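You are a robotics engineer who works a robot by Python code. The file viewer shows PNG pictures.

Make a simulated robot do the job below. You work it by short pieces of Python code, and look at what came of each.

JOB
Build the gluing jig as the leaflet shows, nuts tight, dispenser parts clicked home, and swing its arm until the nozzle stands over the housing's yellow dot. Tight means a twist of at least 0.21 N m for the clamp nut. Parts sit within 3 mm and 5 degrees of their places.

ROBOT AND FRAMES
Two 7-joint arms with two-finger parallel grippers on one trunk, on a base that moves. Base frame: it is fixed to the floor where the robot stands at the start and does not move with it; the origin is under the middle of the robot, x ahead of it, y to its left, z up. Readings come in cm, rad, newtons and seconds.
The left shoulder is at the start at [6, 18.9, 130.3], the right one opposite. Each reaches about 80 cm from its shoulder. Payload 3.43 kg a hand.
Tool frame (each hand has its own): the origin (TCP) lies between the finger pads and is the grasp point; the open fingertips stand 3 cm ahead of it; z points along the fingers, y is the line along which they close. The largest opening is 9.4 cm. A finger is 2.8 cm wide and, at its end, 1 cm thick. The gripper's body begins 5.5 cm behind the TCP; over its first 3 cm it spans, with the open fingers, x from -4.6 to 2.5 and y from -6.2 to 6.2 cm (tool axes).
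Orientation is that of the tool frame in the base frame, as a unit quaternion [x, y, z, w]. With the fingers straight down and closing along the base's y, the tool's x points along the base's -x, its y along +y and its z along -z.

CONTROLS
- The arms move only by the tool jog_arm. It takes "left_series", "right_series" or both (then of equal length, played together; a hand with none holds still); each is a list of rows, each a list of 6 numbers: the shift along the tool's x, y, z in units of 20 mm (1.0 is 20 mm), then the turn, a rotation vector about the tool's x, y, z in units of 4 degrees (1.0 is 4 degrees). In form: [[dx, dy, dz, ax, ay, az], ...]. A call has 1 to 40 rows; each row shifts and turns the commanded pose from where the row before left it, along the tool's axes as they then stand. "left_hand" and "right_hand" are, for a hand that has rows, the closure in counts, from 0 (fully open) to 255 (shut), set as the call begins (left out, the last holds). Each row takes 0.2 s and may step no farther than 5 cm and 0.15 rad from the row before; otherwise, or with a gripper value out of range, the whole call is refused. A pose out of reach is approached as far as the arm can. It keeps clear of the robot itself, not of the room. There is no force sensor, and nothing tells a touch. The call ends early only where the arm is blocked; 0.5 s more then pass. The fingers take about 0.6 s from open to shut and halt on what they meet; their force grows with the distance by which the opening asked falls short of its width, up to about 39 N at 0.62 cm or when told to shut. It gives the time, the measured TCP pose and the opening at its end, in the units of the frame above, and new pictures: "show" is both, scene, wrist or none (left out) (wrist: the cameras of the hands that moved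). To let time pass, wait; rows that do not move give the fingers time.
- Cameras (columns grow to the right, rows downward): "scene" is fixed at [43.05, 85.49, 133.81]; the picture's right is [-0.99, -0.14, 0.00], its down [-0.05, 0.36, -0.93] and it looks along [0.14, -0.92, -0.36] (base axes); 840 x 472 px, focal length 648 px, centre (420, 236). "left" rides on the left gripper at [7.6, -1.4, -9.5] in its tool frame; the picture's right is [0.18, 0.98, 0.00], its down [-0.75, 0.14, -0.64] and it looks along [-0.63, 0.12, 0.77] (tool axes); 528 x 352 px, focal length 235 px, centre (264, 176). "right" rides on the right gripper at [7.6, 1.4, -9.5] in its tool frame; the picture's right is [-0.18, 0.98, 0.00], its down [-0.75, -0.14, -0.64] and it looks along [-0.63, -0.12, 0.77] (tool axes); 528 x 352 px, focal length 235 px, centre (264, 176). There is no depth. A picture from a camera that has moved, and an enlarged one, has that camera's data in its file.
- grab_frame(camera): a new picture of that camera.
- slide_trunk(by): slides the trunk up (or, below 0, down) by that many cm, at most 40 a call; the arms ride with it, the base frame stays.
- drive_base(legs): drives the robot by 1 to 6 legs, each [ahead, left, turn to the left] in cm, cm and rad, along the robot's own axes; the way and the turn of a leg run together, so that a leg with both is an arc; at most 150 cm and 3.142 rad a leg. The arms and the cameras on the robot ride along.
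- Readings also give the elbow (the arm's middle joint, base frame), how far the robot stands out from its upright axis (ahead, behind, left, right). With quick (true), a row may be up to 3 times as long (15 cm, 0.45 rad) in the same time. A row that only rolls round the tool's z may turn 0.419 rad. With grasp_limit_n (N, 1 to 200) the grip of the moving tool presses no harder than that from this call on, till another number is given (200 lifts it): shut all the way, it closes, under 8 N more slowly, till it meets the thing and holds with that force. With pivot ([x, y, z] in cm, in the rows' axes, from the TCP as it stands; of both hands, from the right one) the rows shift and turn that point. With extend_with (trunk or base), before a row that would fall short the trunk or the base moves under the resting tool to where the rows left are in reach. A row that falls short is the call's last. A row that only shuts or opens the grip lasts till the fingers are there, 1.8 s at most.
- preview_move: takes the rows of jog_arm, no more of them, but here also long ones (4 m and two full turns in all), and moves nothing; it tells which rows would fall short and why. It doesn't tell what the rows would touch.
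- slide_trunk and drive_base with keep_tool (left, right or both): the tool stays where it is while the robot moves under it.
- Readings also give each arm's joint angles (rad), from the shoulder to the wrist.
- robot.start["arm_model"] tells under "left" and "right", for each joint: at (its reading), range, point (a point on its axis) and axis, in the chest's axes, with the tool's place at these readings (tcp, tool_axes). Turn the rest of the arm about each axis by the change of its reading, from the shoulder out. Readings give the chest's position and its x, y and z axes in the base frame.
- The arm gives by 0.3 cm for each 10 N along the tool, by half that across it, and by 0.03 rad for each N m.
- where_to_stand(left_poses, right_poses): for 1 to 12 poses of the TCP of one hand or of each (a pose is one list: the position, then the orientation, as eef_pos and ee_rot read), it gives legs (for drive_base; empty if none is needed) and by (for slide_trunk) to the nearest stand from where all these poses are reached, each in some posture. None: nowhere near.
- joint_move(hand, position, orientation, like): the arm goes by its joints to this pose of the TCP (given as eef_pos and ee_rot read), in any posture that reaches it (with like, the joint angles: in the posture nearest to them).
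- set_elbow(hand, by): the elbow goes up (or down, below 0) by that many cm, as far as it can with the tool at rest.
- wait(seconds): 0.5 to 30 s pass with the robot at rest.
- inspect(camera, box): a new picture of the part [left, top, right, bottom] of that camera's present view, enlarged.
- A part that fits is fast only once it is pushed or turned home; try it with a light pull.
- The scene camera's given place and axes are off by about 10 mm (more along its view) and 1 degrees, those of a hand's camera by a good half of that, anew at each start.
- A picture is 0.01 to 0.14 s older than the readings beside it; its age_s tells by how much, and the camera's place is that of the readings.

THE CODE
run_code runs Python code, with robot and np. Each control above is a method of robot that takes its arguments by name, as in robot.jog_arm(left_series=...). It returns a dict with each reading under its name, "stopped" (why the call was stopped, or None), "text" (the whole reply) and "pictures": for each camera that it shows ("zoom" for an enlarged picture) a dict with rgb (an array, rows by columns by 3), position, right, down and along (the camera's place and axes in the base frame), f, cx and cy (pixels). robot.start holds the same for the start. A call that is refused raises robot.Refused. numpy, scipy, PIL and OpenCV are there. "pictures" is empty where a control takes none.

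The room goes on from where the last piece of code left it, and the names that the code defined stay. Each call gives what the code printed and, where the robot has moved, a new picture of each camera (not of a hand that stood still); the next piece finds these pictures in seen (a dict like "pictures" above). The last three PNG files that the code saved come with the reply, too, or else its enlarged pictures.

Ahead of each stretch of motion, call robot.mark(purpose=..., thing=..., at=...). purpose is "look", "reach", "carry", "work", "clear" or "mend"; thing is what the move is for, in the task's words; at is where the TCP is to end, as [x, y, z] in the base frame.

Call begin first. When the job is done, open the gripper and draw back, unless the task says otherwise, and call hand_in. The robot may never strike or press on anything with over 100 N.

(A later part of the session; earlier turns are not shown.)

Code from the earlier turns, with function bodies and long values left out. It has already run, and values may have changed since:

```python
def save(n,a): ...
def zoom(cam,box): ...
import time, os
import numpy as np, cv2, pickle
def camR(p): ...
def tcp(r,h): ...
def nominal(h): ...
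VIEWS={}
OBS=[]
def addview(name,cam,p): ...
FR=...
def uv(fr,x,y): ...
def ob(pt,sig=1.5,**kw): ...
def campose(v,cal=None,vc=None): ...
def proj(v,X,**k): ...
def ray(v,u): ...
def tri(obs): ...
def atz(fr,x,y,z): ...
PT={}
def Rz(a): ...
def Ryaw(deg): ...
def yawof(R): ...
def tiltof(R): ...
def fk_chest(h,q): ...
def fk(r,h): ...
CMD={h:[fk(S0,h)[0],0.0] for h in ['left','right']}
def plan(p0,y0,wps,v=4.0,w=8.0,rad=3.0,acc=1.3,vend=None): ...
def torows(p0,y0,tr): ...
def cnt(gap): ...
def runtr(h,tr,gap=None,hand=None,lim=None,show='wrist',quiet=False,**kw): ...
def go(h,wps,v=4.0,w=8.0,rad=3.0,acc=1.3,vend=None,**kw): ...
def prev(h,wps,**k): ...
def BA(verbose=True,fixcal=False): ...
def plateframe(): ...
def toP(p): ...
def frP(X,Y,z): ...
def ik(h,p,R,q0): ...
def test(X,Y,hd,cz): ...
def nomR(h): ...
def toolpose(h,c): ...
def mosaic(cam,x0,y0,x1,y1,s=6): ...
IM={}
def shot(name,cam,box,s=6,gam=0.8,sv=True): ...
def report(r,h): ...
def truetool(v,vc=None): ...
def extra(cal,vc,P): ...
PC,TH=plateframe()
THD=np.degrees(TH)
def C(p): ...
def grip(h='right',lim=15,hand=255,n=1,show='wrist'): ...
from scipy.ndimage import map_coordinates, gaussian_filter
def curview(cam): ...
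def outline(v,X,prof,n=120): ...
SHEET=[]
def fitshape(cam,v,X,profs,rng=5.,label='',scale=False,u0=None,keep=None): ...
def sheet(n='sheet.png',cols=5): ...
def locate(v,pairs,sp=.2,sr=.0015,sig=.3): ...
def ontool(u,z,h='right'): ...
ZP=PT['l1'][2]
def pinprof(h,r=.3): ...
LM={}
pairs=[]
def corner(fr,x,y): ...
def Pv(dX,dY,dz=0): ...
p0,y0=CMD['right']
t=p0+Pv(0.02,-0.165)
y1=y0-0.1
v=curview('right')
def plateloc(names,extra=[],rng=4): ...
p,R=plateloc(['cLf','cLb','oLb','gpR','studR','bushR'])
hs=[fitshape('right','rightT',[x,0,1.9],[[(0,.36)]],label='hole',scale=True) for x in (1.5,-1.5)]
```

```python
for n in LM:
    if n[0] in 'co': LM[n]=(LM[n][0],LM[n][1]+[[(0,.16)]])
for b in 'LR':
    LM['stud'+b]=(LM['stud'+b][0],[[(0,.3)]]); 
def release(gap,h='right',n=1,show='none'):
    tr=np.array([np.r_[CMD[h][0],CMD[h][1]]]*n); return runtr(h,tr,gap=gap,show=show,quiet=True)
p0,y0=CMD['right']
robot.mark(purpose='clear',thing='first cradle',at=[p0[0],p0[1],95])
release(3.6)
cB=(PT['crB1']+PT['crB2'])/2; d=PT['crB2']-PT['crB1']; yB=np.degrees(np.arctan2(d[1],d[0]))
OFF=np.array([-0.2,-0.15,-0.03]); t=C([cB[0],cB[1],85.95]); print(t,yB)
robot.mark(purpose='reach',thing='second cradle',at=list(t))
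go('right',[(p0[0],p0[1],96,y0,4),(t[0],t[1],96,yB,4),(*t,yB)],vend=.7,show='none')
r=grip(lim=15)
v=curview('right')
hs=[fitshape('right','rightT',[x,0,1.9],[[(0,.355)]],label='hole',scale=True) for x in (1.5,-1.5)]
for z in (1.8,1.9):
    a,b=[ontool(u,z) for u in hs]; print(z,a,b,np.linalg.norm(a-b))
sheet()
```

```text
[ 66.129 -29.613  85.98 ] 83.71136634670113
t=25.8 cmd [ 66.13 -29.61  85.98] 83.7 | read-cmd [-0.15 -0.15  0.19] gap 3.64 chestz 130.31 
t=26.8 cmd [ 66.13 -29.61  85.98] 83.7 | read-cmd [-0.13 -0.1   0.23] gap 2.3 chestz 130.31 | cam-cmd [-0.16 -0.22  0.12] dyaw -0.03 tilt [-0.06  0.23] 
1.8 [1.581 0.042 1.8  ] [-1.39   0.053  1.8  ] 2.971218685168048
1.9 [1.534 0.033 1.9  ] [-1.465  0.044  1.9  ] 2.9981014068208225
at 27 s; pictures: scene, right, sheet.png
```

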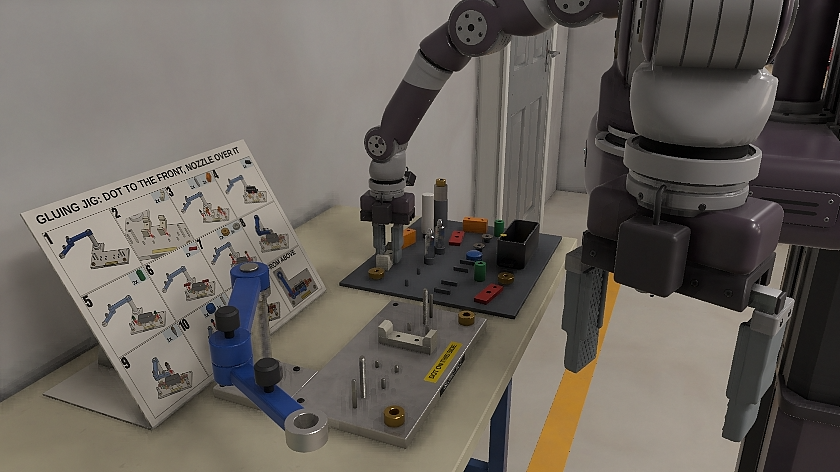

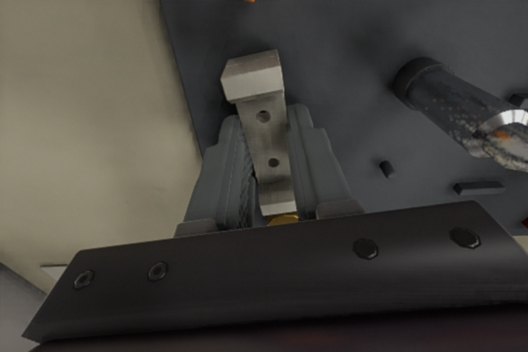

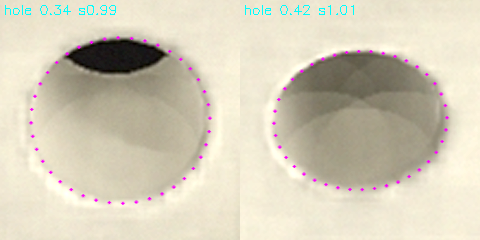

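```python
OFFP=np.array([-0.11,0.0,-0.06])
t=frP(0.04,3.47,88.1)-OFFP; p0,y0=CMD['right']
robot.mark(purpose='carry',thing='second cradle',at=list(frP(0,3.5,86.7)))
r=go('right',[(p0[0],p0[1],95.5,y0,4),(t[0]+.5,t[1]-1,95.5,THD-.15,4),(*t,THD-.15)],vend=.8)
v=curview('right')
for n in LM: print(n,proj(v,LM[n][0]).round(),end='; ')
p,R=plateloc(['oRf','oRb','oLf','studR','studL','gpL','gpR'],rng=3)
hs=[fitshape('right','rightT',[x,0,1.9],[[(0,.355)]],label='hole',scale=True) for x in (1.5,-1.5)]
for z in (1.8,1.9):
    a,b=[ontool(u,z) for u in hs]; print(z,a,b,np.linalg.norm(a-b),toP(p+R@a),toP(p+R@b))
sheet()
shot('D2','scene',[330,310,430,400],6)
```

```text
t=31.2 cmd [58.77  8.87 88.16] -14.6 | read-cmd [-0.15 -0.04  0.08] gap 2.3 chestz 130.39 | cam-cmd [-0.27 -0.   -0.02] dyaw 0.10 tilt [0.1  0.17] 
cLf [264. 106.]; oLf [341.  95.]; cRf [150. 128.]; oRf [ 85. 143.]; cLb [273. 149.]; oLb [340. 142.]; cRb [172. 166.]; oRb [114. 179.]; studL [440. 159.]; gpL [472. 126.]; bushL [495. -42.]; studR [  4. 225.]; gpR [ -3. 204.]; bushR [-69.  93.]; vc [ 0.15  0.05 -0.07 -6.42  0.34  1.48] res [4.6, 10.3, 2.0, 16.1, 6.6, 0.4, 1.2] true-cmd [-0.118  0.002 -0.073] dyaw 0.19 tilt [ 0.08 -0.2 ]
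1.8 [1.584 0.029 1.8  ] [-1.391  0.04   1.8  ] 2.974312263356985 [-1.549  3.493 86.284] [ 1.426  3.505 86.29 ]
1.9 [1.536 0.02  1.9  ] [-1.465  0.031  1.9  ] 3.0012229748045782 [-1.501  3.483 86.184] [ 1.501  3.496 86.19 ]
at 31 s; pictures: scene, right, sheet.png, D2.png
```

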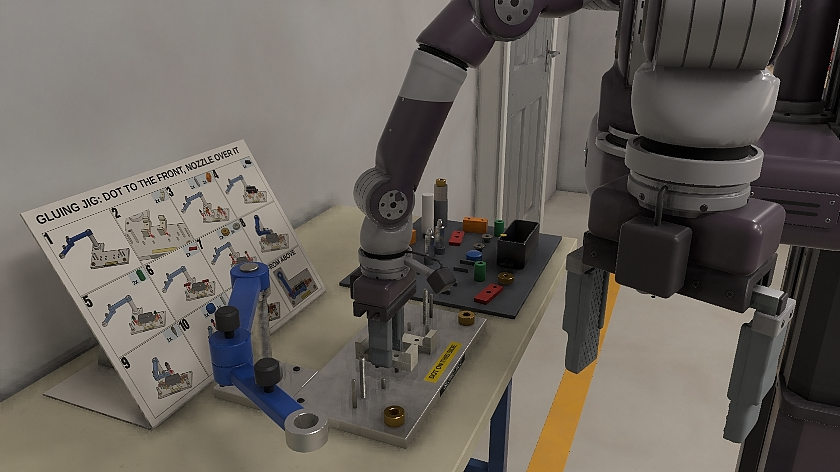

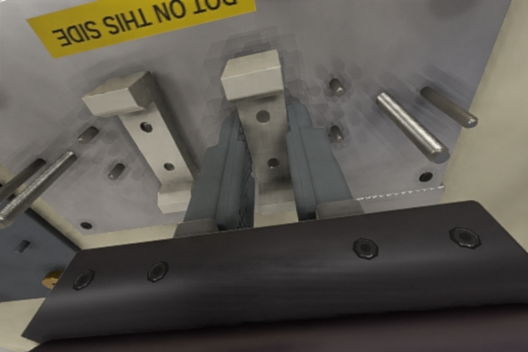

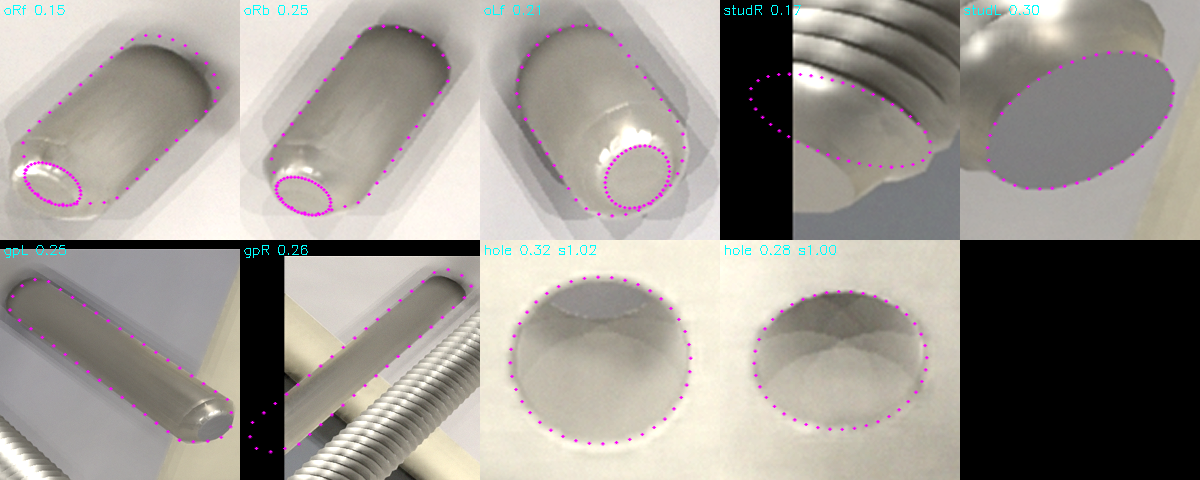

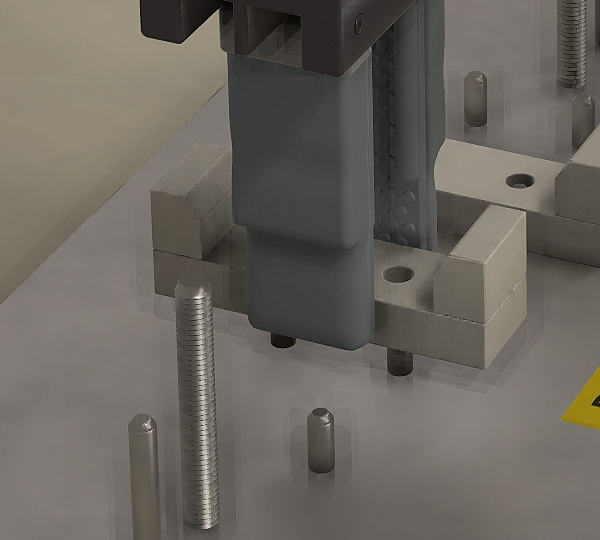

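```python
shot('E1','right',[0,0,200,245],5); shot('E2','right',[235,0,490,195],5)
p0,y0=CMD['right']
r=go('right',[(p0[0],p0[1],p0[2]-1.55,y0)],v=.5,acc=.3,w=3)
shot('D2','scene',[330,310,430,400],6)
```

```text
t=32.4 cmd [58.77  8.87 86.61] -14.6 | read-cmd [-0.26  0.    0.26] gap 2.33 chestz 130.39 | cam-cmd [-0.31  0.04  0.36] dyaw 0.14 tilt [0.11 0.28]
at 32 s; pictures: scene, right, E1.png, E2.png, D2.png
```

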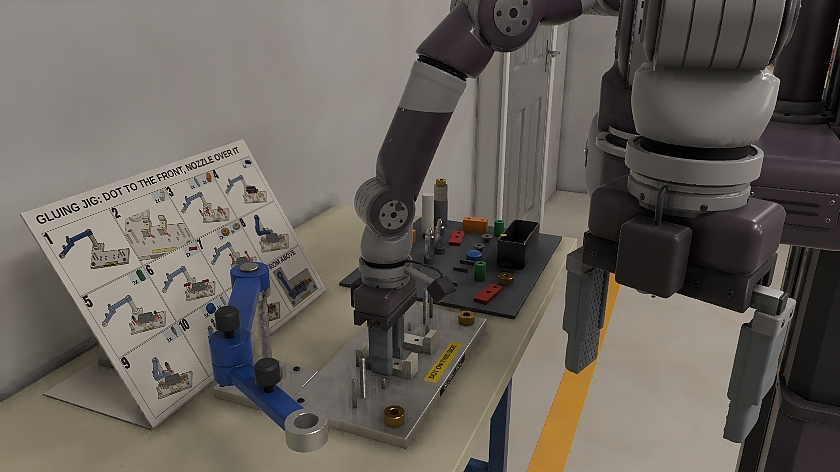

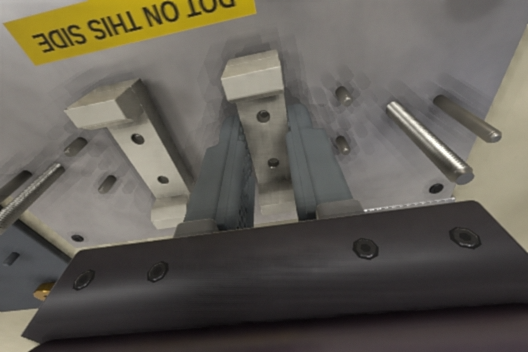

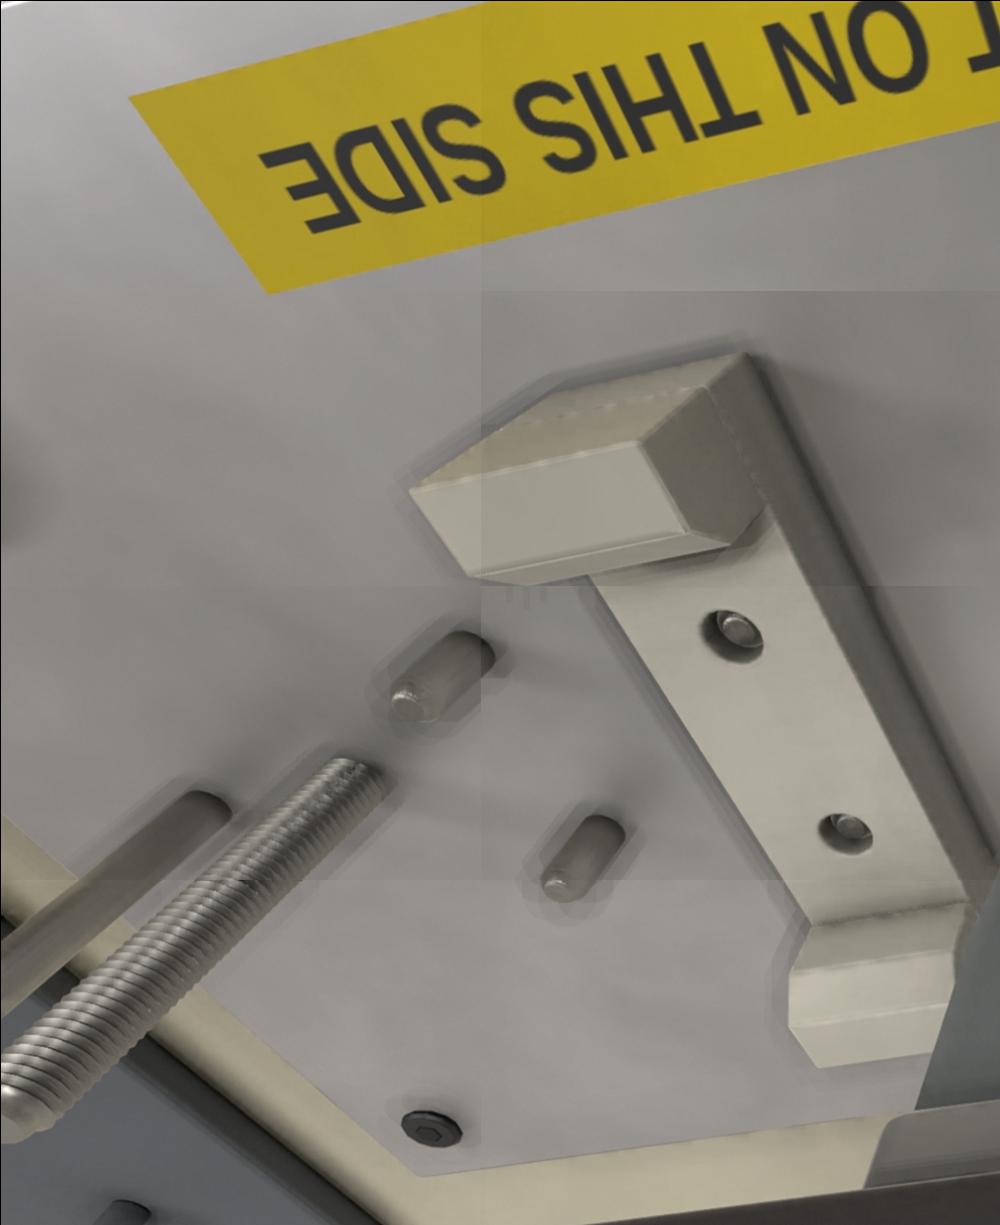

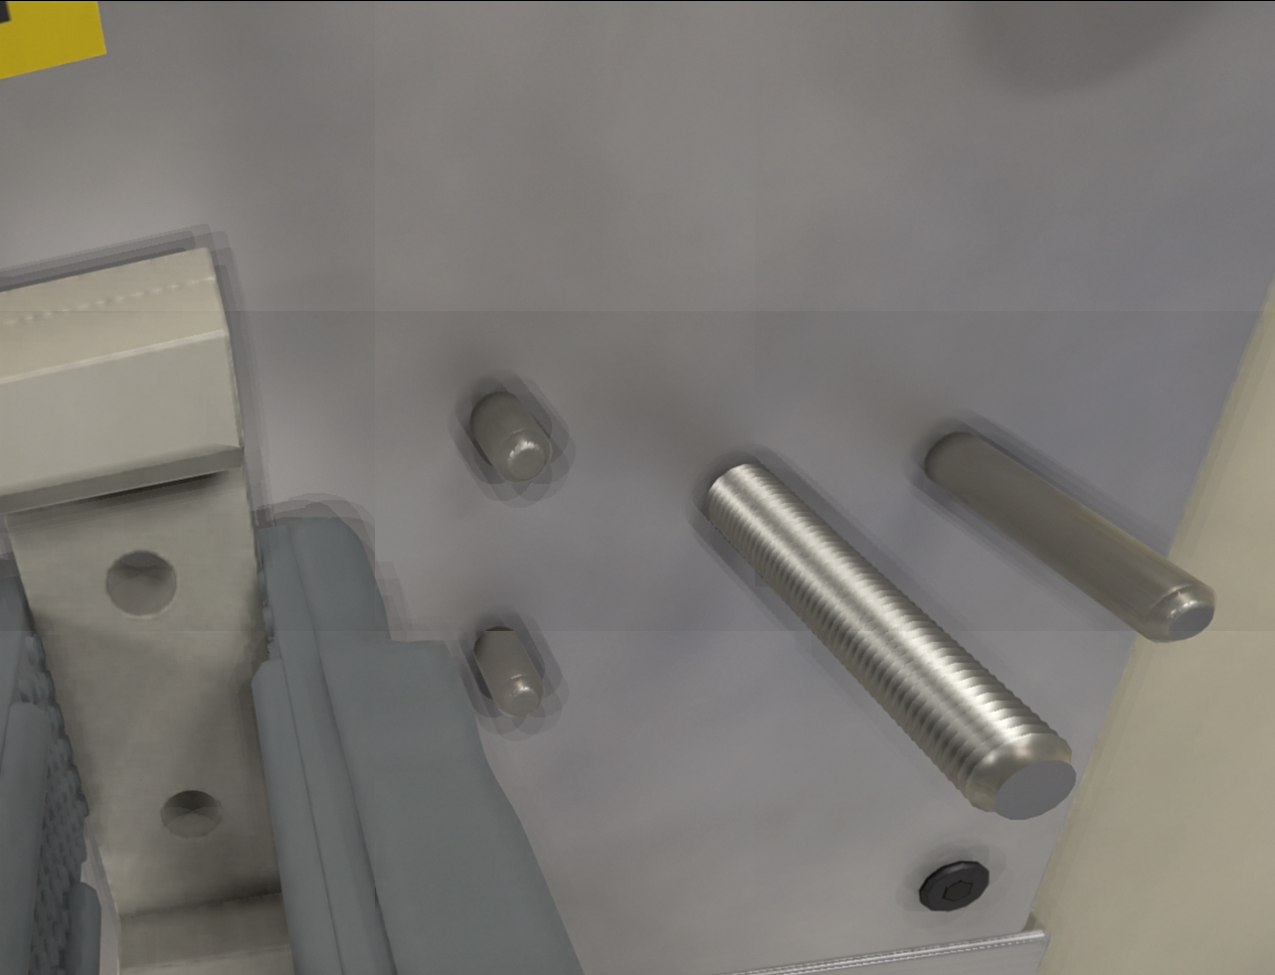

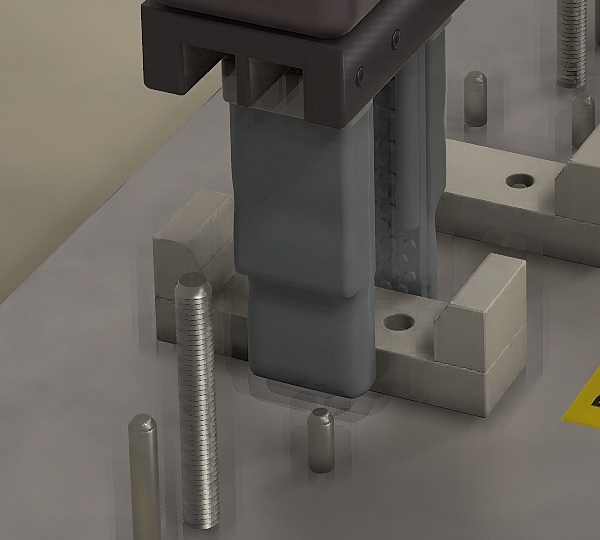

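```python
ob('l2',1.5,E1=(129,97)); ob('l1',1.5,E1=(269,295),C1=(297,117)); ob('oRf',2,E1=(406,707),C1=(353,482)); ob('oRb',2,E1=(556,890)); ob('cRf',2,E1=(736,630)); ob('cRb',2,E1=(849,827)); ob('s1',3,E1=(429,1133),C1=(223,862))
ob('l4',1.5,E2=(106,52)); ob('oLf',2,E2=(525,460)); ob('oLb',2,E2=(521,698),MLh=(928,692)); ob('studL',1.5,E2=(1035,789),MB=(552,489)); ob('gpL',1.5,E2=(1190,621)); ob('s2',3,E2=(957,890))
ob('studR',1.5,C1=(83,821)); ob('cLf',1.5,C1=(1162,318)); ob('cLb',1.5,C1=(1133,517))
extra0=extra
def extra(cal,vc,P):
    r=extra0(cal,vc,P)
    c=(P['cLb']+P['cLf']+P['cRb']+P['cRf'])/4; e=(P['gpL']-P['gpR']+P['bushL']-P['bushR'])[:2]; R=Rz(np.arctan2(-e[0],e[1])); q={n:R.T@(P[n]-c) for n in LM}
    for a in ['c%sf','c%sb','o%sf','o%sb','stud%s','gp%s','bush%s']: r.append((q[a%'L']-q[a%'R']*[1,-1,1])/.01)
    for a in ['cL','oL']: r.append((q[a+'f']-q[a+'b']*[-1,1,1])/.01)
    r.append(np.array([q['studL'][0],q['gpL'][0],q['cLb'][0]-1.5,q['oLb'][0]-1.5,q['cLb'][1]-3.5])/.008)
    return r
t0=time.time(); BA(False); print(time.time()-t0)
PC,TH=plateframe(); THD=np.degrees(TH); ZP=PT['l1'][2]; print(PC,THD,ZP)
for n in LM: print(n,(toP(PT[n])-[0,0,ZP]).round(2),end='; ')
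for v in VIEWS:
    if '@' in v and any(o[1]==v for o in OBS):
        p,R=truetool(v); print(v,(p-VIEWS[v]['cmd'][0]).round(2),round(yawof(R)-VIEWS[v]['cmd'][1],2),tiltof(R).round(2))
```

```text
cost 36.0 294
{'scene': [0.35, -0.21, 0.48, -4.67, -0.6, -2.07], 'left': [-0.14, -0.12, 0.1, -1.47, -2.0, 5.94], 'right': [-0.24, 0.45, 0.73, -3.13, -0.34, 9.14]}
left0 [ 0.09 -0.03 -0.06  0.03 -0.39 -0.86]
right0 [0.01 0.02 0.01 1.26 0.15 0.05]
left1 [ 0.04 -0.    0.   -0.07 -0.46 -0.21]
right1 [-0.09 -0.07  0.1  -0.4   0.57 -0.69]
right@12.8 [-0.05  0.05  0.04  0.53 -1.26  0.49]
right@19.2 [ 0.02 -0.   -0.05  0.41 -0.94 -1.03]
right@31.2 [ 0.1   0.03 -0.02  0.22 -0.07  1.24]
7.000147104263306
[57.703  5.522  0.   ] -14.412524393006384 83.653685140267
cLf [-1.5   3.5   0.97]; oLf [-1.5   7.68  1.34]; cRf [-1.5  -3.5   0.97]; oRf [-1.5  -7.68  1.35]; cLb [1.5  3.5  0.97]; oLb [1.5  7.68 1.34]; cRb [ 1.5  -3.5   0.97]; oRb [ 1.5  -7.68  1.34]; studL [ 0.   10.55  6.02]; gpL [ 0.   12.94  4.07]; bushL [-5.8  13.54  1.35]; studR [  0.   -10.54   6.02]; gpR [  0.   -12.94   4.07]; bushR [ -5.8  -13.54   1.35]; right@12.8 [-0.3  -0.13  0.17] -0.13 [-0.07  0.1 ]
right@19.2 [-0.18  0.01  0.03] 0.06 [ 0.18 -0.17]
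right@31.2 [-0.17  0.04 -0.04] 0.17 [0.1  0.18]
at 32 s; pictures: none, as the robot has not moved
```

```python
for n in LM: LM[n]=(PT[n].copy(),LM[n][1])
for b in 'LR':
    LM['gp'+b]=(PT['gp'+b].copy(),[[(0,.16)]]); LM['bush'+b]=(PT['bush'+b].copy(),[[(0,.65)],[(-1.35,1.3),(0,1.3)]])
for n in ['pinA','pinB','orA1','orA2','orB1','orB2','grA','grB','cart','valve','nutA','nutB','redA_b','redA_s','redB_b','redB_s','wpegA','wpegB','dot0']: print(n,PT[n].round(2),end='; ')
p0,y0=CMD['right']
robot.mark(purpose='clear',thing='second cradle',at=[p0[0],p0[1],96])
release(3.4)
OFFT=np.array([-0.24,-0.15,0.08]); t=np.r_[PT['pinA'][:2],88.6]-OFFT
robot.mark(purpose='reach',thing='first locating pin',at=list(t))
r=go('right',[(p0[0],p0[1],96.5,y0,4),(t[0],t[1],97,THD,3),(*t,THD)],vend=.7)
shot('F1','right',[190,40,350,230],4); shot('F2','scene',[400,200,470,275],6)
```

```text
pinA [ 57.87 -30.26  90.01]; pinB [ 56.47 -35.6   90.04]; orA1 [ 63.6  -40.06  85.59]; orA2 [ 65.   -37.38  85.59]; orB1 [ 51.7  -49.23  85.59]; orB2 [ 48.71 -48.85  85.6 ]; grA [ 47.66 -24.06  86.13]; grB [ 44.96 -47.04  86.13]; cart [ 60.03 -43.77  92.53]; valve [ 58.18 -51.05  93.64]; nutA [ 42.9  -23.49  84.21]; nutB [ 66.67 -22.1   84.21]; redA_b [ 45.73 -17.49  83.63]; redA_s [ 44.75 -19.69  83.63]; redB_b [ 53.74 -43.05  83.63]; redB_s [ 53.6  -45.46  83.63]; wpegA [ 48.66 -37.72  84.27]; wpegB [ 47.31 -43.08  84.23]; dot0 [ 43.8  -32.99  88.43]; t=37.0 cmd [ 58.11 -30.11  88.52] -14.4 | read-cmd [-0.23 -0.26  0.22] gap 3.44 chestz 130.26 | cam-cmd [-0.25 -0.12 -0.02] dyaw -0.10 tilt [-0.09  0.09]
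at 37 s; pictures: scene, right, F1.png, F2.png
```

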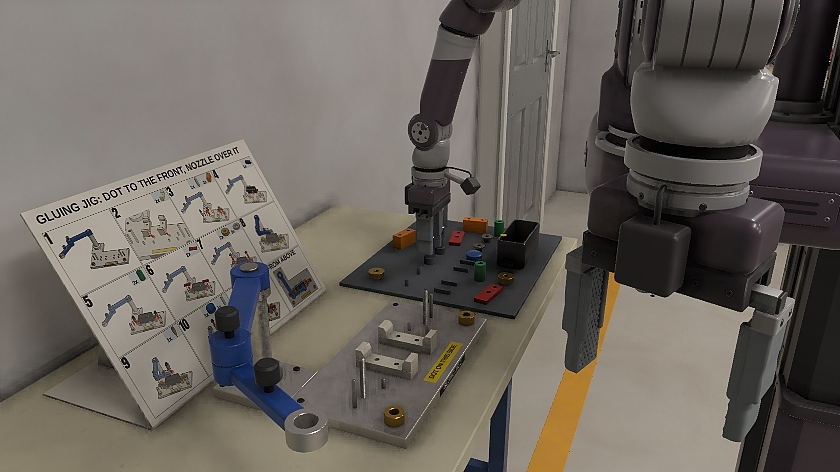

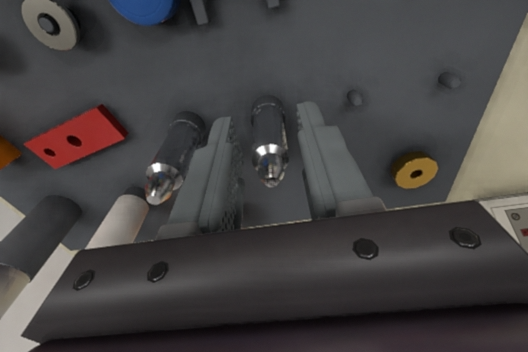

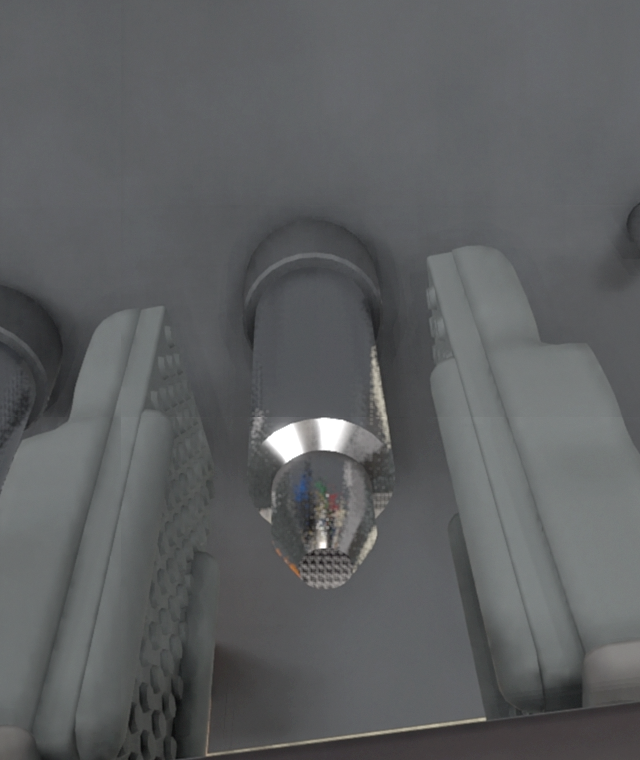

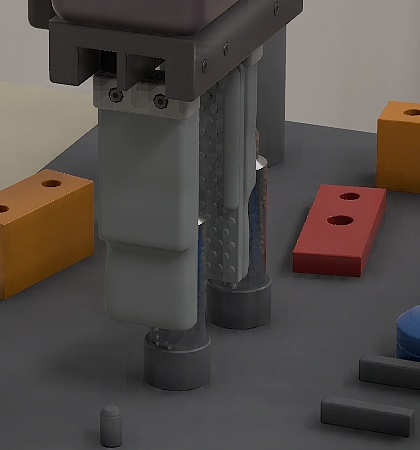

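```python
a=ontool(uv('F1',325,569)[1],-1.41); print(a); assert np.hypot(a[0],a[1])<.2
r=grip(lim=15)
p0,y0=CMD['right']
OFFP=np.array([-0.17,0.04,-0.03]); t=np.r_[PT['bushL'][:2],91.35]-OFFP-Ryaw(THD)@[a[0],0,0]
robot.mark(purpose='carry',thing='first locating pin',at=[t[0],t[1],89.5])
r=go('right',[(p0[0],p0[1],98.5,y0,4),(t[0],t[1],98,THD,4),(*t,THD)],acc=1.1,vend=.8)
shot('F1','right',[190,20,350,210],5); shot('F2','scene',[355,360,435,440],6)
```

```text
[-0.034  0.066 -1.41 ]
t=38.3 cmd [ 58.11 -30.11  88.52] -14.4 | read-cmd [-0.27 -0.28  0.23] gap 1.75 chestz 130.26 | cam-cmd [-0.37 -0.27  0.06] dyaw 0.02 tilt [-0.25  0.15] 
t=42.7 cmd [55.59 20.05 91.38] -14.4 | read-cmd [-0.36 -0.06  0.13] gap 1.75 chestz 130.31 | cam-cmd [-0.5  -0.08  0.06] dyaw 0.00 tilt [-0.26  0.06]
at 43 s; pictures: scene, right, F1.png, F2.png
```

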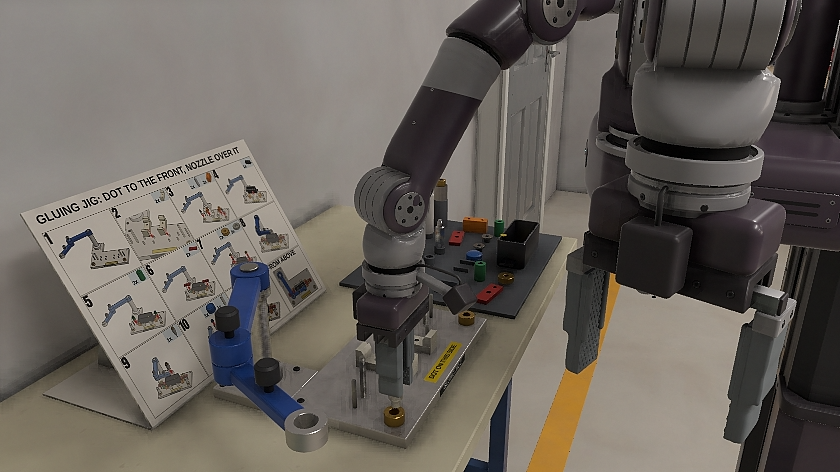

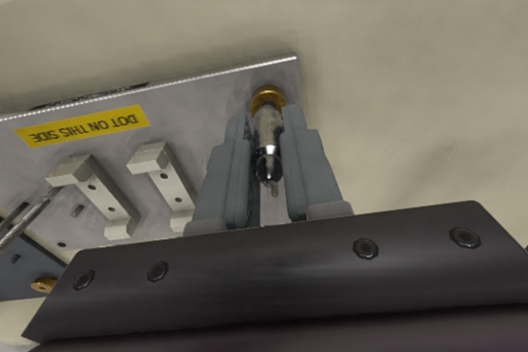

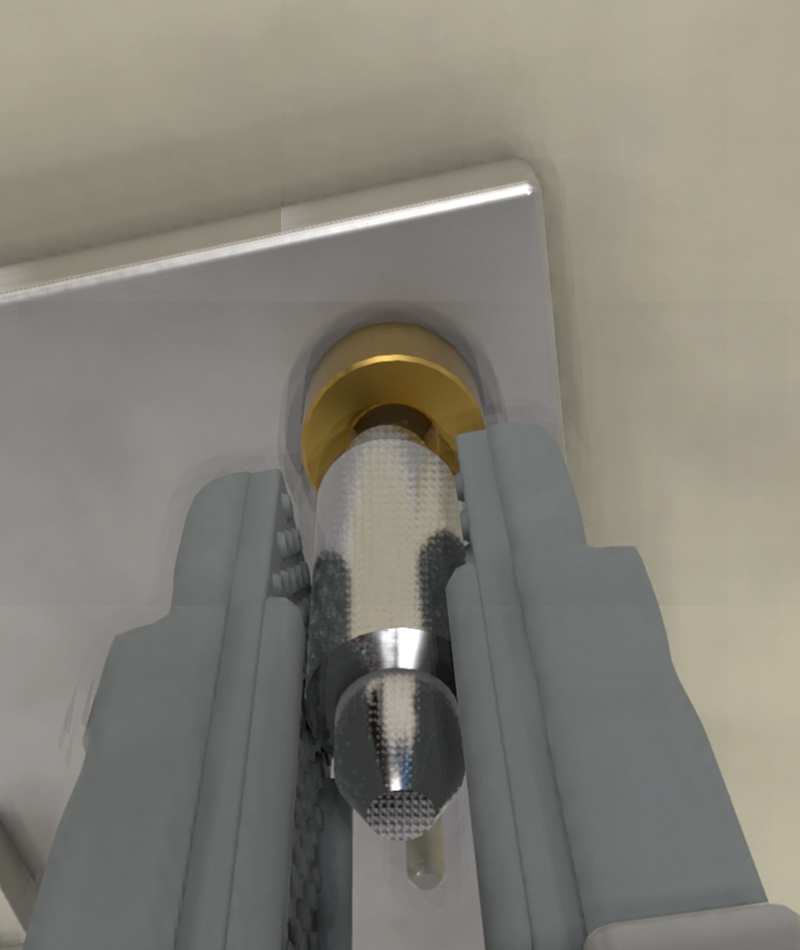

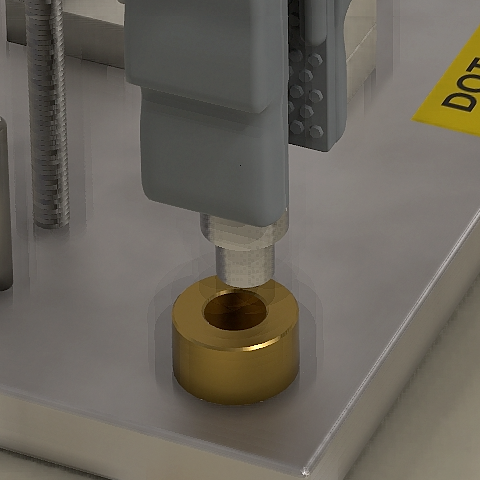

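```python
def fitcorner(v,X,rng=4,label=''):
    cam=VIEWS[v]['cam']; V=VIEWS[v]; W,H={'scene':(840,472)}.get(cam,(528,352)); u=proj(v,X)
    x0=int(np.clip(u[0]-W/12,0,W-W/6)); y0=int(np.clip(u[1]-H/12,0,H-H/6-1)); z=zoom(cam,[x0,y0,x0+W//6,y0+int(np.ceil(H/6))]); k=z['f']/V['f']
    im=z['rgb'].astype(np.float32); yel=gaussian_filter((im[...,0]+im[...,1])/2-im[...,2],1.0)
    c=(u-[V['cx'],V['cy']])*k+[z['cx'],z['cy']]-.5
    m=(yel>np.percentile(yel,5)*.5+.5*np.percentile(yel,99)).astype(np.uint8)
    P=np.argwhere(m)[:,::-1]; P=P[np.linalg.norm(P-c,axis=1)<rng*k*1.5]; cen=P.mean(0)
    cen0=proj(v,X+(PT['l1']+PT['l3'])/2*0)  
    others=[n for n in ['l1','l2','l3','l4'] if np.linalg.norm(PT[n]-X)>.5]; others.sort(key=lambda n:np.linalg.norm(PT[n]-X))
    e=[(proj(v,X+(PT[n]-X)*.02)-u) for n in others[:2]]; e=[a/np.linalg.norm(a) for a in e]; b=e[0]+e[1]
    q=P[np.argmin(P@b)].astype(np.float32)
    q=cv2.cornerSubPix(yel.astype(np.float32),q.reshape(1,1,2).copy(),(9,9),(1,1),(3,40,.01)).ravel()
    M=np.array([[4,0,120-4*q[0]],[0,4,120-4*q[1]]],float); t=cv2.warpAffine(z['rgb'],M,(240,240)); cv2.circle(t,(120,120),2,(255,0,255),-1); cv2.putText(t,label,(3,14),0,.45,(0,255,255),1); SHEET.append(t)
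    return (q+.5-[z['cx'],z['cy']])/k+[V['cx'],V['cy']]
def plateloc(names,extra=[],rng=4):
    v=curview('right'); pairs=list(extra)
    for n in names:
        if n in LM: pairs.append((LM[n][0],fitshape('right',v,LM[n][0],LM[n][1],label=n,rng=rng)))
        else: pairs.append((PT[n],fitcorner(v,PT[n],rng+1,n)))
    return locate(v,pairs)
def scene_off(u,X):
    """sideways miss (cm, + = picture right) and vertical miss of pixel u from the point X"""
    p,R,V=campose('scene0'); dist=(X-p)@R[:,2]; e=(u-proj('scene0',X))*dist/V['f']; return e
p,R=plateloc(['l1','l2','l3','l4','bushL','oRb'],rng=5)
tip=fitshape('right','rightT',[0,0,-1.41],[[(0,.27)]],label='tip',scale=True); a=ontool(tip,-1.41); print('tip',a)
B=p+R@[a[0],a[1],5.8]; print('bottom',toP(B),'bush',toP(PT['bushL']))
print('scene predicted',(proj('scene0',B)-[355,360])*6-.5,(proj('scene0',PT['bushL'])-[355,360])*6-.5)
sheet(cols=4)
```

```text
vc [ 0.24  0.03 -0.1   0.34 -0.09 -0.25] res [0.5, 0.1, 1.5, 1.0, 0.5, 1.7] true-cmd [-0.257 -0.047 -0.038] dyaw -0.01 tilt [-0.26  0.08]
tip [-0.03   0.059 -1.41 ]
bottom [-5.898 13.498 85.542] bush [-5.803 13.543 85.008]
scene predicted [240.118 287.839] [235.285 309.911]
at 43 s; pictures: sheet.png
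```

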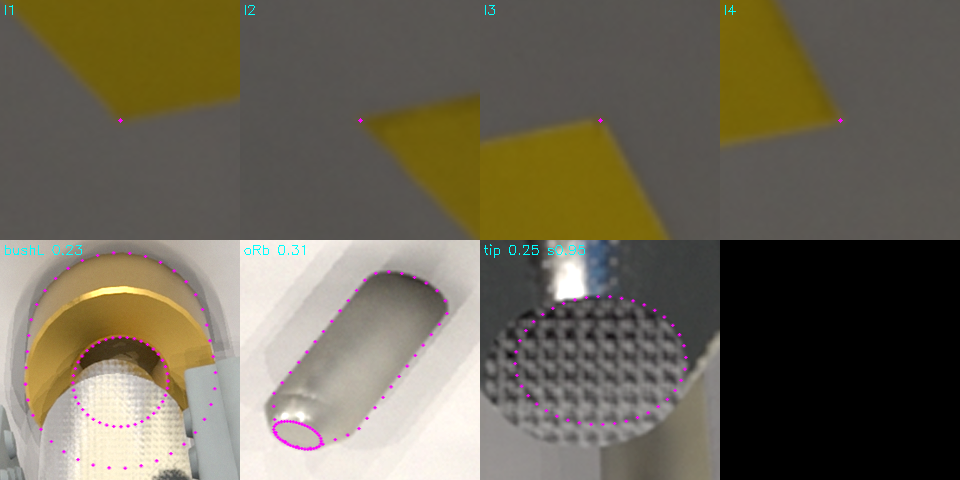

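```python
p0,y0=CMD['right']; t=p0+Pv(0.18,0.05,-.75)
r=go('right',[(*t,y0)],v=.6,acc=.4)
shot('F1','right',[235,70,305,140],6); shot('F2','scene',[375,385,415,430],6)
im=np.hstack([cv2.resize(IM['F1'],None,fx=540/420,fy=540/420,interpolation=cv2.INTER_CUBIC),cv2.resize(IM['F2'],None,fx=2,fy=2,interpolation=cv2.INTER_CUBIC)]); os.remove('F1.png'); os.remove('F2.png'); save('F3.png',(255*(im/255.)**.7).astype(np.uint8))
```

```text
t=43.6 cmd [55.78 20.06 90.63] -14.4 | read-cmd [-0.28 -0.07  0.08] gap 1.75 chestz 130.31 | cam-cmd [-0.27 -0.09  0.05] dyaw 0.12 tilt [-0.34 -0.  ]
at 44 s; pictures: scene, right, F3.png
```

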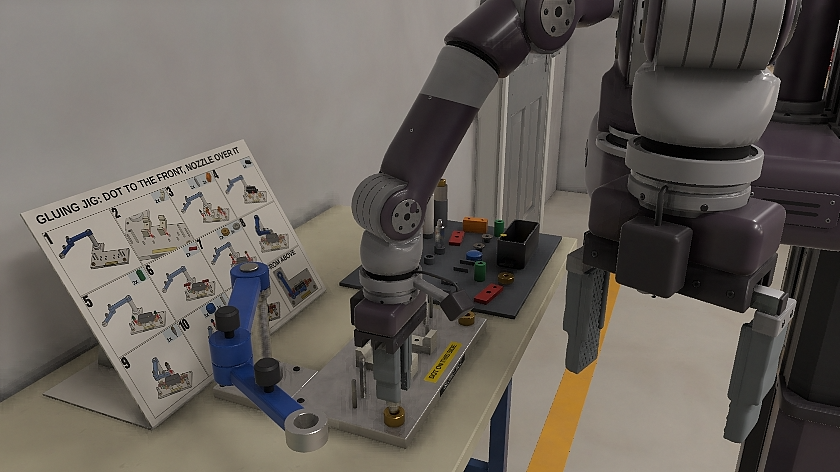

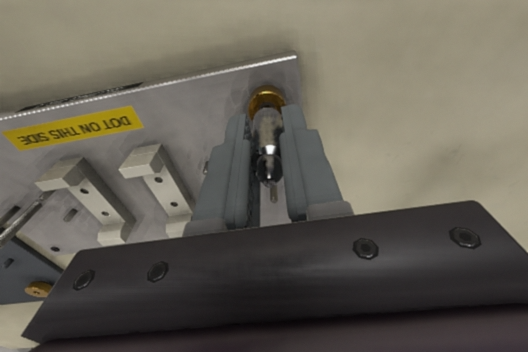

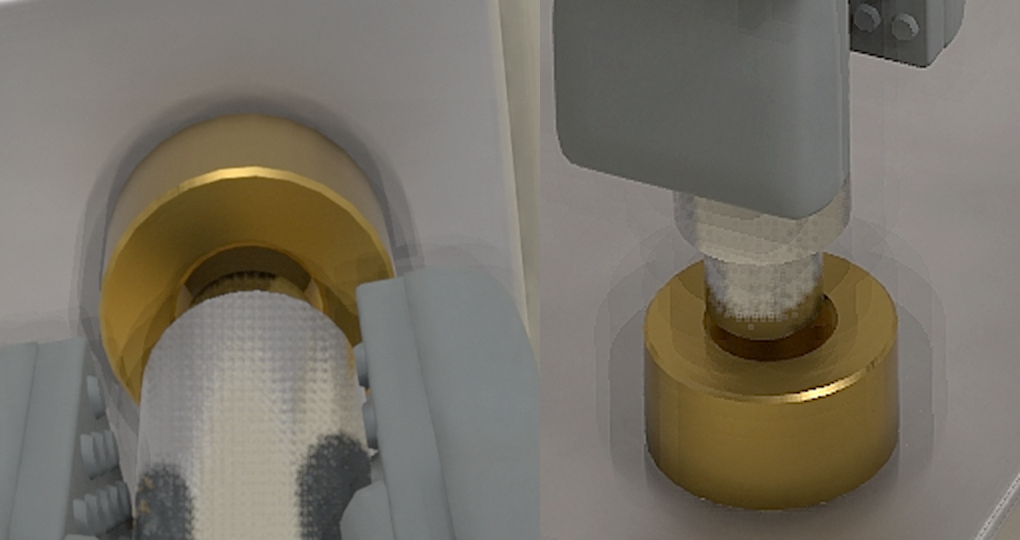

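```python
def duo(b1,b2,name='duo.png',h=480,gam=.7):
    ims=[]
    for k,(cam,b) in enumerate([('right',b1),('scene',b2)]):
        if b is None: continue
        b=[int(round(x)) for x in b]; shot('T%d'%k,cam,b,6 if max(b[2]-b[0],b[3]-b[1])<130 else 3,sv=False); im=IM['T%d'%k]; f=h/im.shape[0]
        x0=sum(i.shape[1] for i in ims); ims.append(cv2.resize(im,(int(round(im.shape[1]*f)),h),interpolation=cv2.INTER_CUBIC)); s=FR['T%d'%k][3]*f
        FR['H' if k==0 else 'S']=(FR['T%d'%k][0],b[0]-x0/s,b[1],s)
    duo.im=(255*(np.hstack(ims)/255.)**gam).astype(np.uint8); save(name,duo.im)
def sbox(X,w=50,h=None): u=proj('scene0',X); h=h or w; return [u[0]-w/2,u[1]-h/2,u[0]+w/2,u[1]+h/2]
def px(fr,X,v=None): f=FR[fr]; return ((proj(v or f[0],X)-f[1:3])*f[3]-.5).round(1)
p0,y0=CMD['right']; t=p0+Pv(-0.05,0,-.1)
r=go('right',[(*t,y0,.05),(t[0],t[1],p0[2]-1.65,y0)],v=.5,acc=.3)
duo([235,70,305,140],[375,385,415,430])
```

```text
t=45.0 cmd [55.73 20.07 88.98] -14.4 | read-cmd [-0.18  0.1   0.36] gap 1.76 chestz 130.38 | cam-cmd [-0.37 -0.05  0.24] dyaw 0.04 tilt [-0.23  0.03]
at 45 s; pictures: scene, right, duo.png
```

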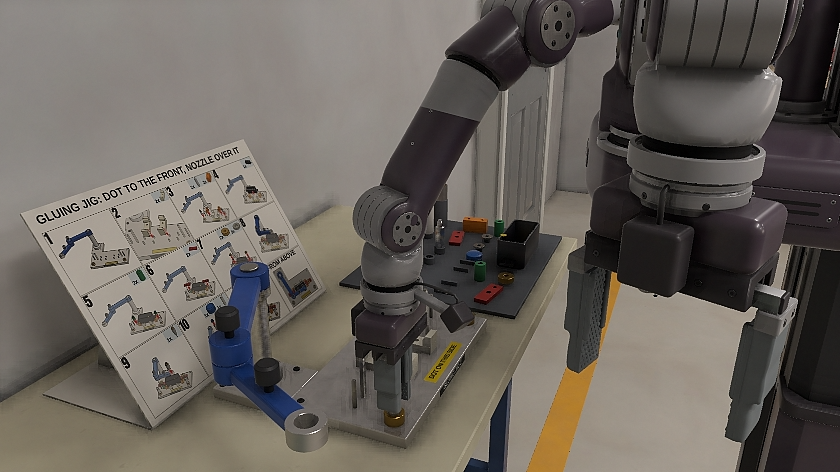

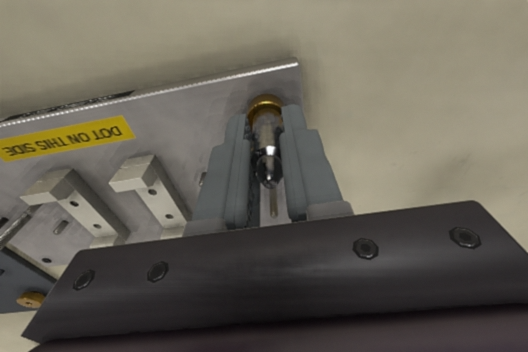

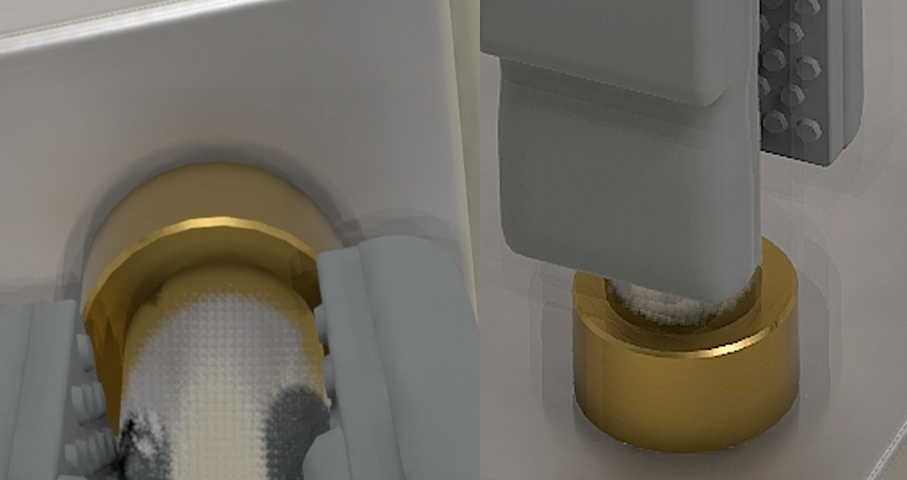

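```python
p0,y0=CMD['right']
robot.mark(purpose='clear',thing='first locating pin',at=[p0[0],p0[1],97])
release(3.2)
t=np.r_[PT['pinB'][:2],88.6]-np.array([-0.24,-0.2,0.08])
robot.mark(purpose='reach',thing='second locating pin',at=list(t))
r=go('right',[(p0[0],p0[1],98,y0,3),(t[0],t[1],98,THD,3),(*t,THD)],vend=.7,show='none')
tip=fitshape('right','rightT',[0,0,-1.41],[[(0,.29)]],label='tip',rng=6); a=ontool(tip,-1.41); print('tip',a); assert np.hypot(a[0],a[1])<.25
r=grip(lim=15,show='none')
p0,y0=CMD['right']
t=np.r_[PT['bushR'][:2],90.75]-np.array([-0.24,-0.03,0.0])-Ryaw(THD)@[a[0]+.06,0,0]
robot.mark(purpose='carry',thing='second locating pin',at=[t[0],t[1],89.1])
r=go('right',[(p0[0],p0[1],97,y0,3),(t[0],t[1],96,THD,3),(*t,THD)],acc=1.1,vend=.6)
p,R=plateloc(['l1','l2','l4','bushR','oLf','oLb'],rng=5)
print(toP(p+R@[a[0],0.02,5.35]),toP(PT['bushR']))
sheet(cols=7)
duo([235,70,305,140],sbox(PT['bushR']+[0,0,.5],36))
print(px('S',PT['bushR']),px('S',p+R@[a[0],0.02,5.35]))
```

```text
t=50.4 cmd [ 56.71 -35.4   88.52] -14.4 | read-cmd [-0.27 -0.06  0.13] gap 3.25 chestz 130.25 
tip [-0.137  0.088 -1.41 ]
t=51.5 cmd [ 56.71 -35.4   88.52] -14.4 | read-cmd [-0.24 -0.05  0.11] gap 1.74 chestz 130.25 
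t=55.2 cmd [48.88 -6.1  90.75] -14.4 | read-cmd [-0.23 -0.05  0.28] gap 1.74 chestz 130.32 | cam-cmd [-0.21 -0.06  0.06] dyaw 0.05 tilt [-0.02  0.05] 
code33:8: RuntimeWarning: Mean of empty slice.
  P=np.argwhere(m)[:,::-1]; P=P[np.linalg.norm(P-c,axis=1)<rng*k*1.5]; cen=P.mean(0)
numpy/_core/_methods.py:136: RuntimeWarning: invalid value encountered in divide
  ret = um.true_divide(
Traceback (most recent call last):
  File "code36", line 14, in <module>
    p,R=plateloc(['l1','l2','l4','bushR','oLf','oLb'],rng=5)
        ~~~~~~~~^^^^^^^^^^^^^^^^^^^^^^^^^^^^^^^^^^^^^^^^^^^^
  File "code33", line 20, in plateloc
    else: pairs.append((PT[n],fitcorner(v,PT[n],rng+1,n)))
                              ~~~~~~~~~^^^^^^^^^^^^^^^^^
  File "code33", line 12, in fitcorner
    q=P[np.argmin(P@b)].astype(np.float32)
        ~~~~~~~~~^^^^^
ValueError: attempt to get argmin of an empty sequence
at 55 s; pictures: scene, right, 348_zoom.png, 349_zoom.png, 350_zoom.png
```

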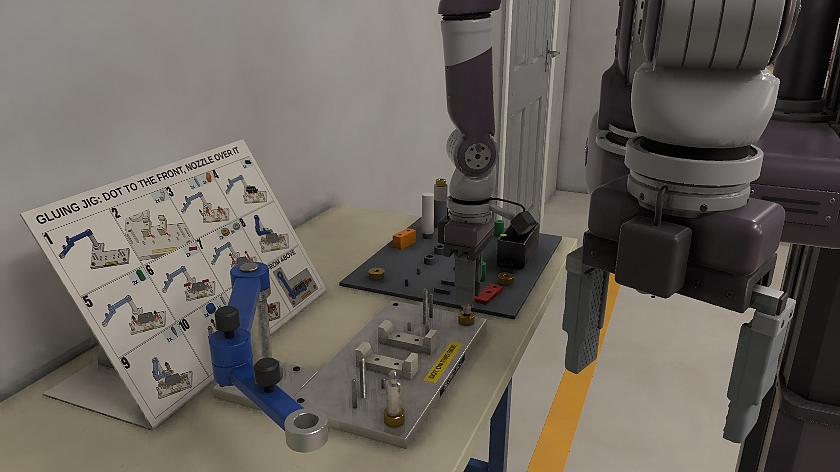

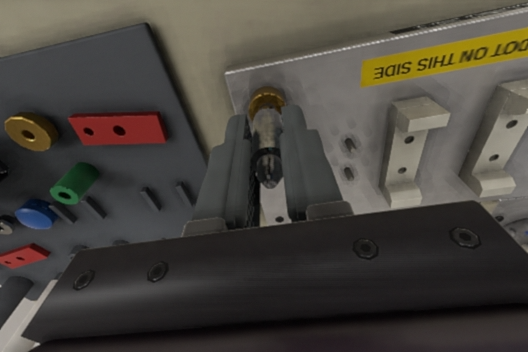

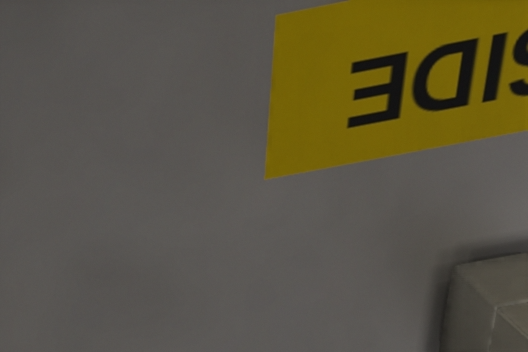

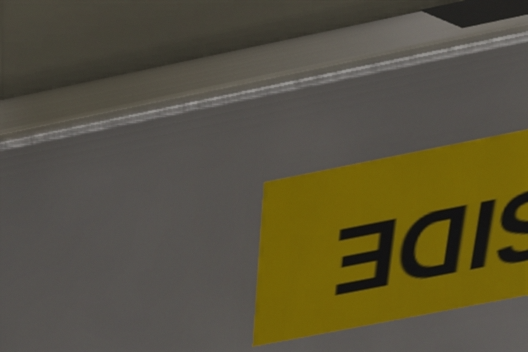

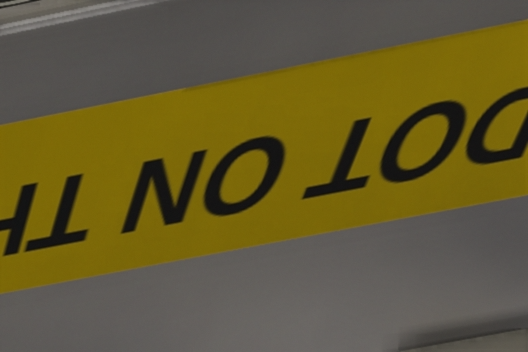

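```python
def plateloc(names,extra=[],rng=4):
    v=curview('right'); pairs=list(extra)
    for n in names:
        X=LM[n][0] if n in LM else PT[n]; u=proj(v,X)
        if not(10<u[0]<518 and 8<u[1]<262-.17*u[0]+20*0): continue
        pairs.append((X,fitshape('right',v,X,LM[n][1],label=n,rng=rng) if n in LM else fitcorner(v,X,rng+1,n)))
    return locate(v,pairs)
SHEET.clear()
p,R=plateloc(['l1','l2','l4','bushR','oRf','oRb'],extra=[(PT[n],fitshape('right',curview('right'),PT[n],[[(0,.38)]],label=n,scale=True)) for n in ['redA_b','grA','nutA']],rng=5)
print(toP(p+R@[a[0],0.02,5.35]),toP(PT['bushR']))
sheet(cols=4)
duo([235,70,305,140],sbox(PT['bushR']+[0,0,.5],36))
print(px('S',PT['bushR']),px('S',p+R@[a[0],0.02,5.35]))
```

```text
vc [-0.01  0.01 -0.01 -0.55  0.79  1.1 ] res [2.6, 1.1, 2.8, 1.7, 2.1, 0.3, 2.1, 3.0] true-cmd [-0.222 -0.047  0.049] dyaw 0.12 tilt [-0.06  0.02]
[ -5.729 -13.533  85.448] [ -5.804 -13.542  85.007]
[714.2 273.2] [708.9 239.3]
at 55 s; pictures: sheet.png, duo.png
```

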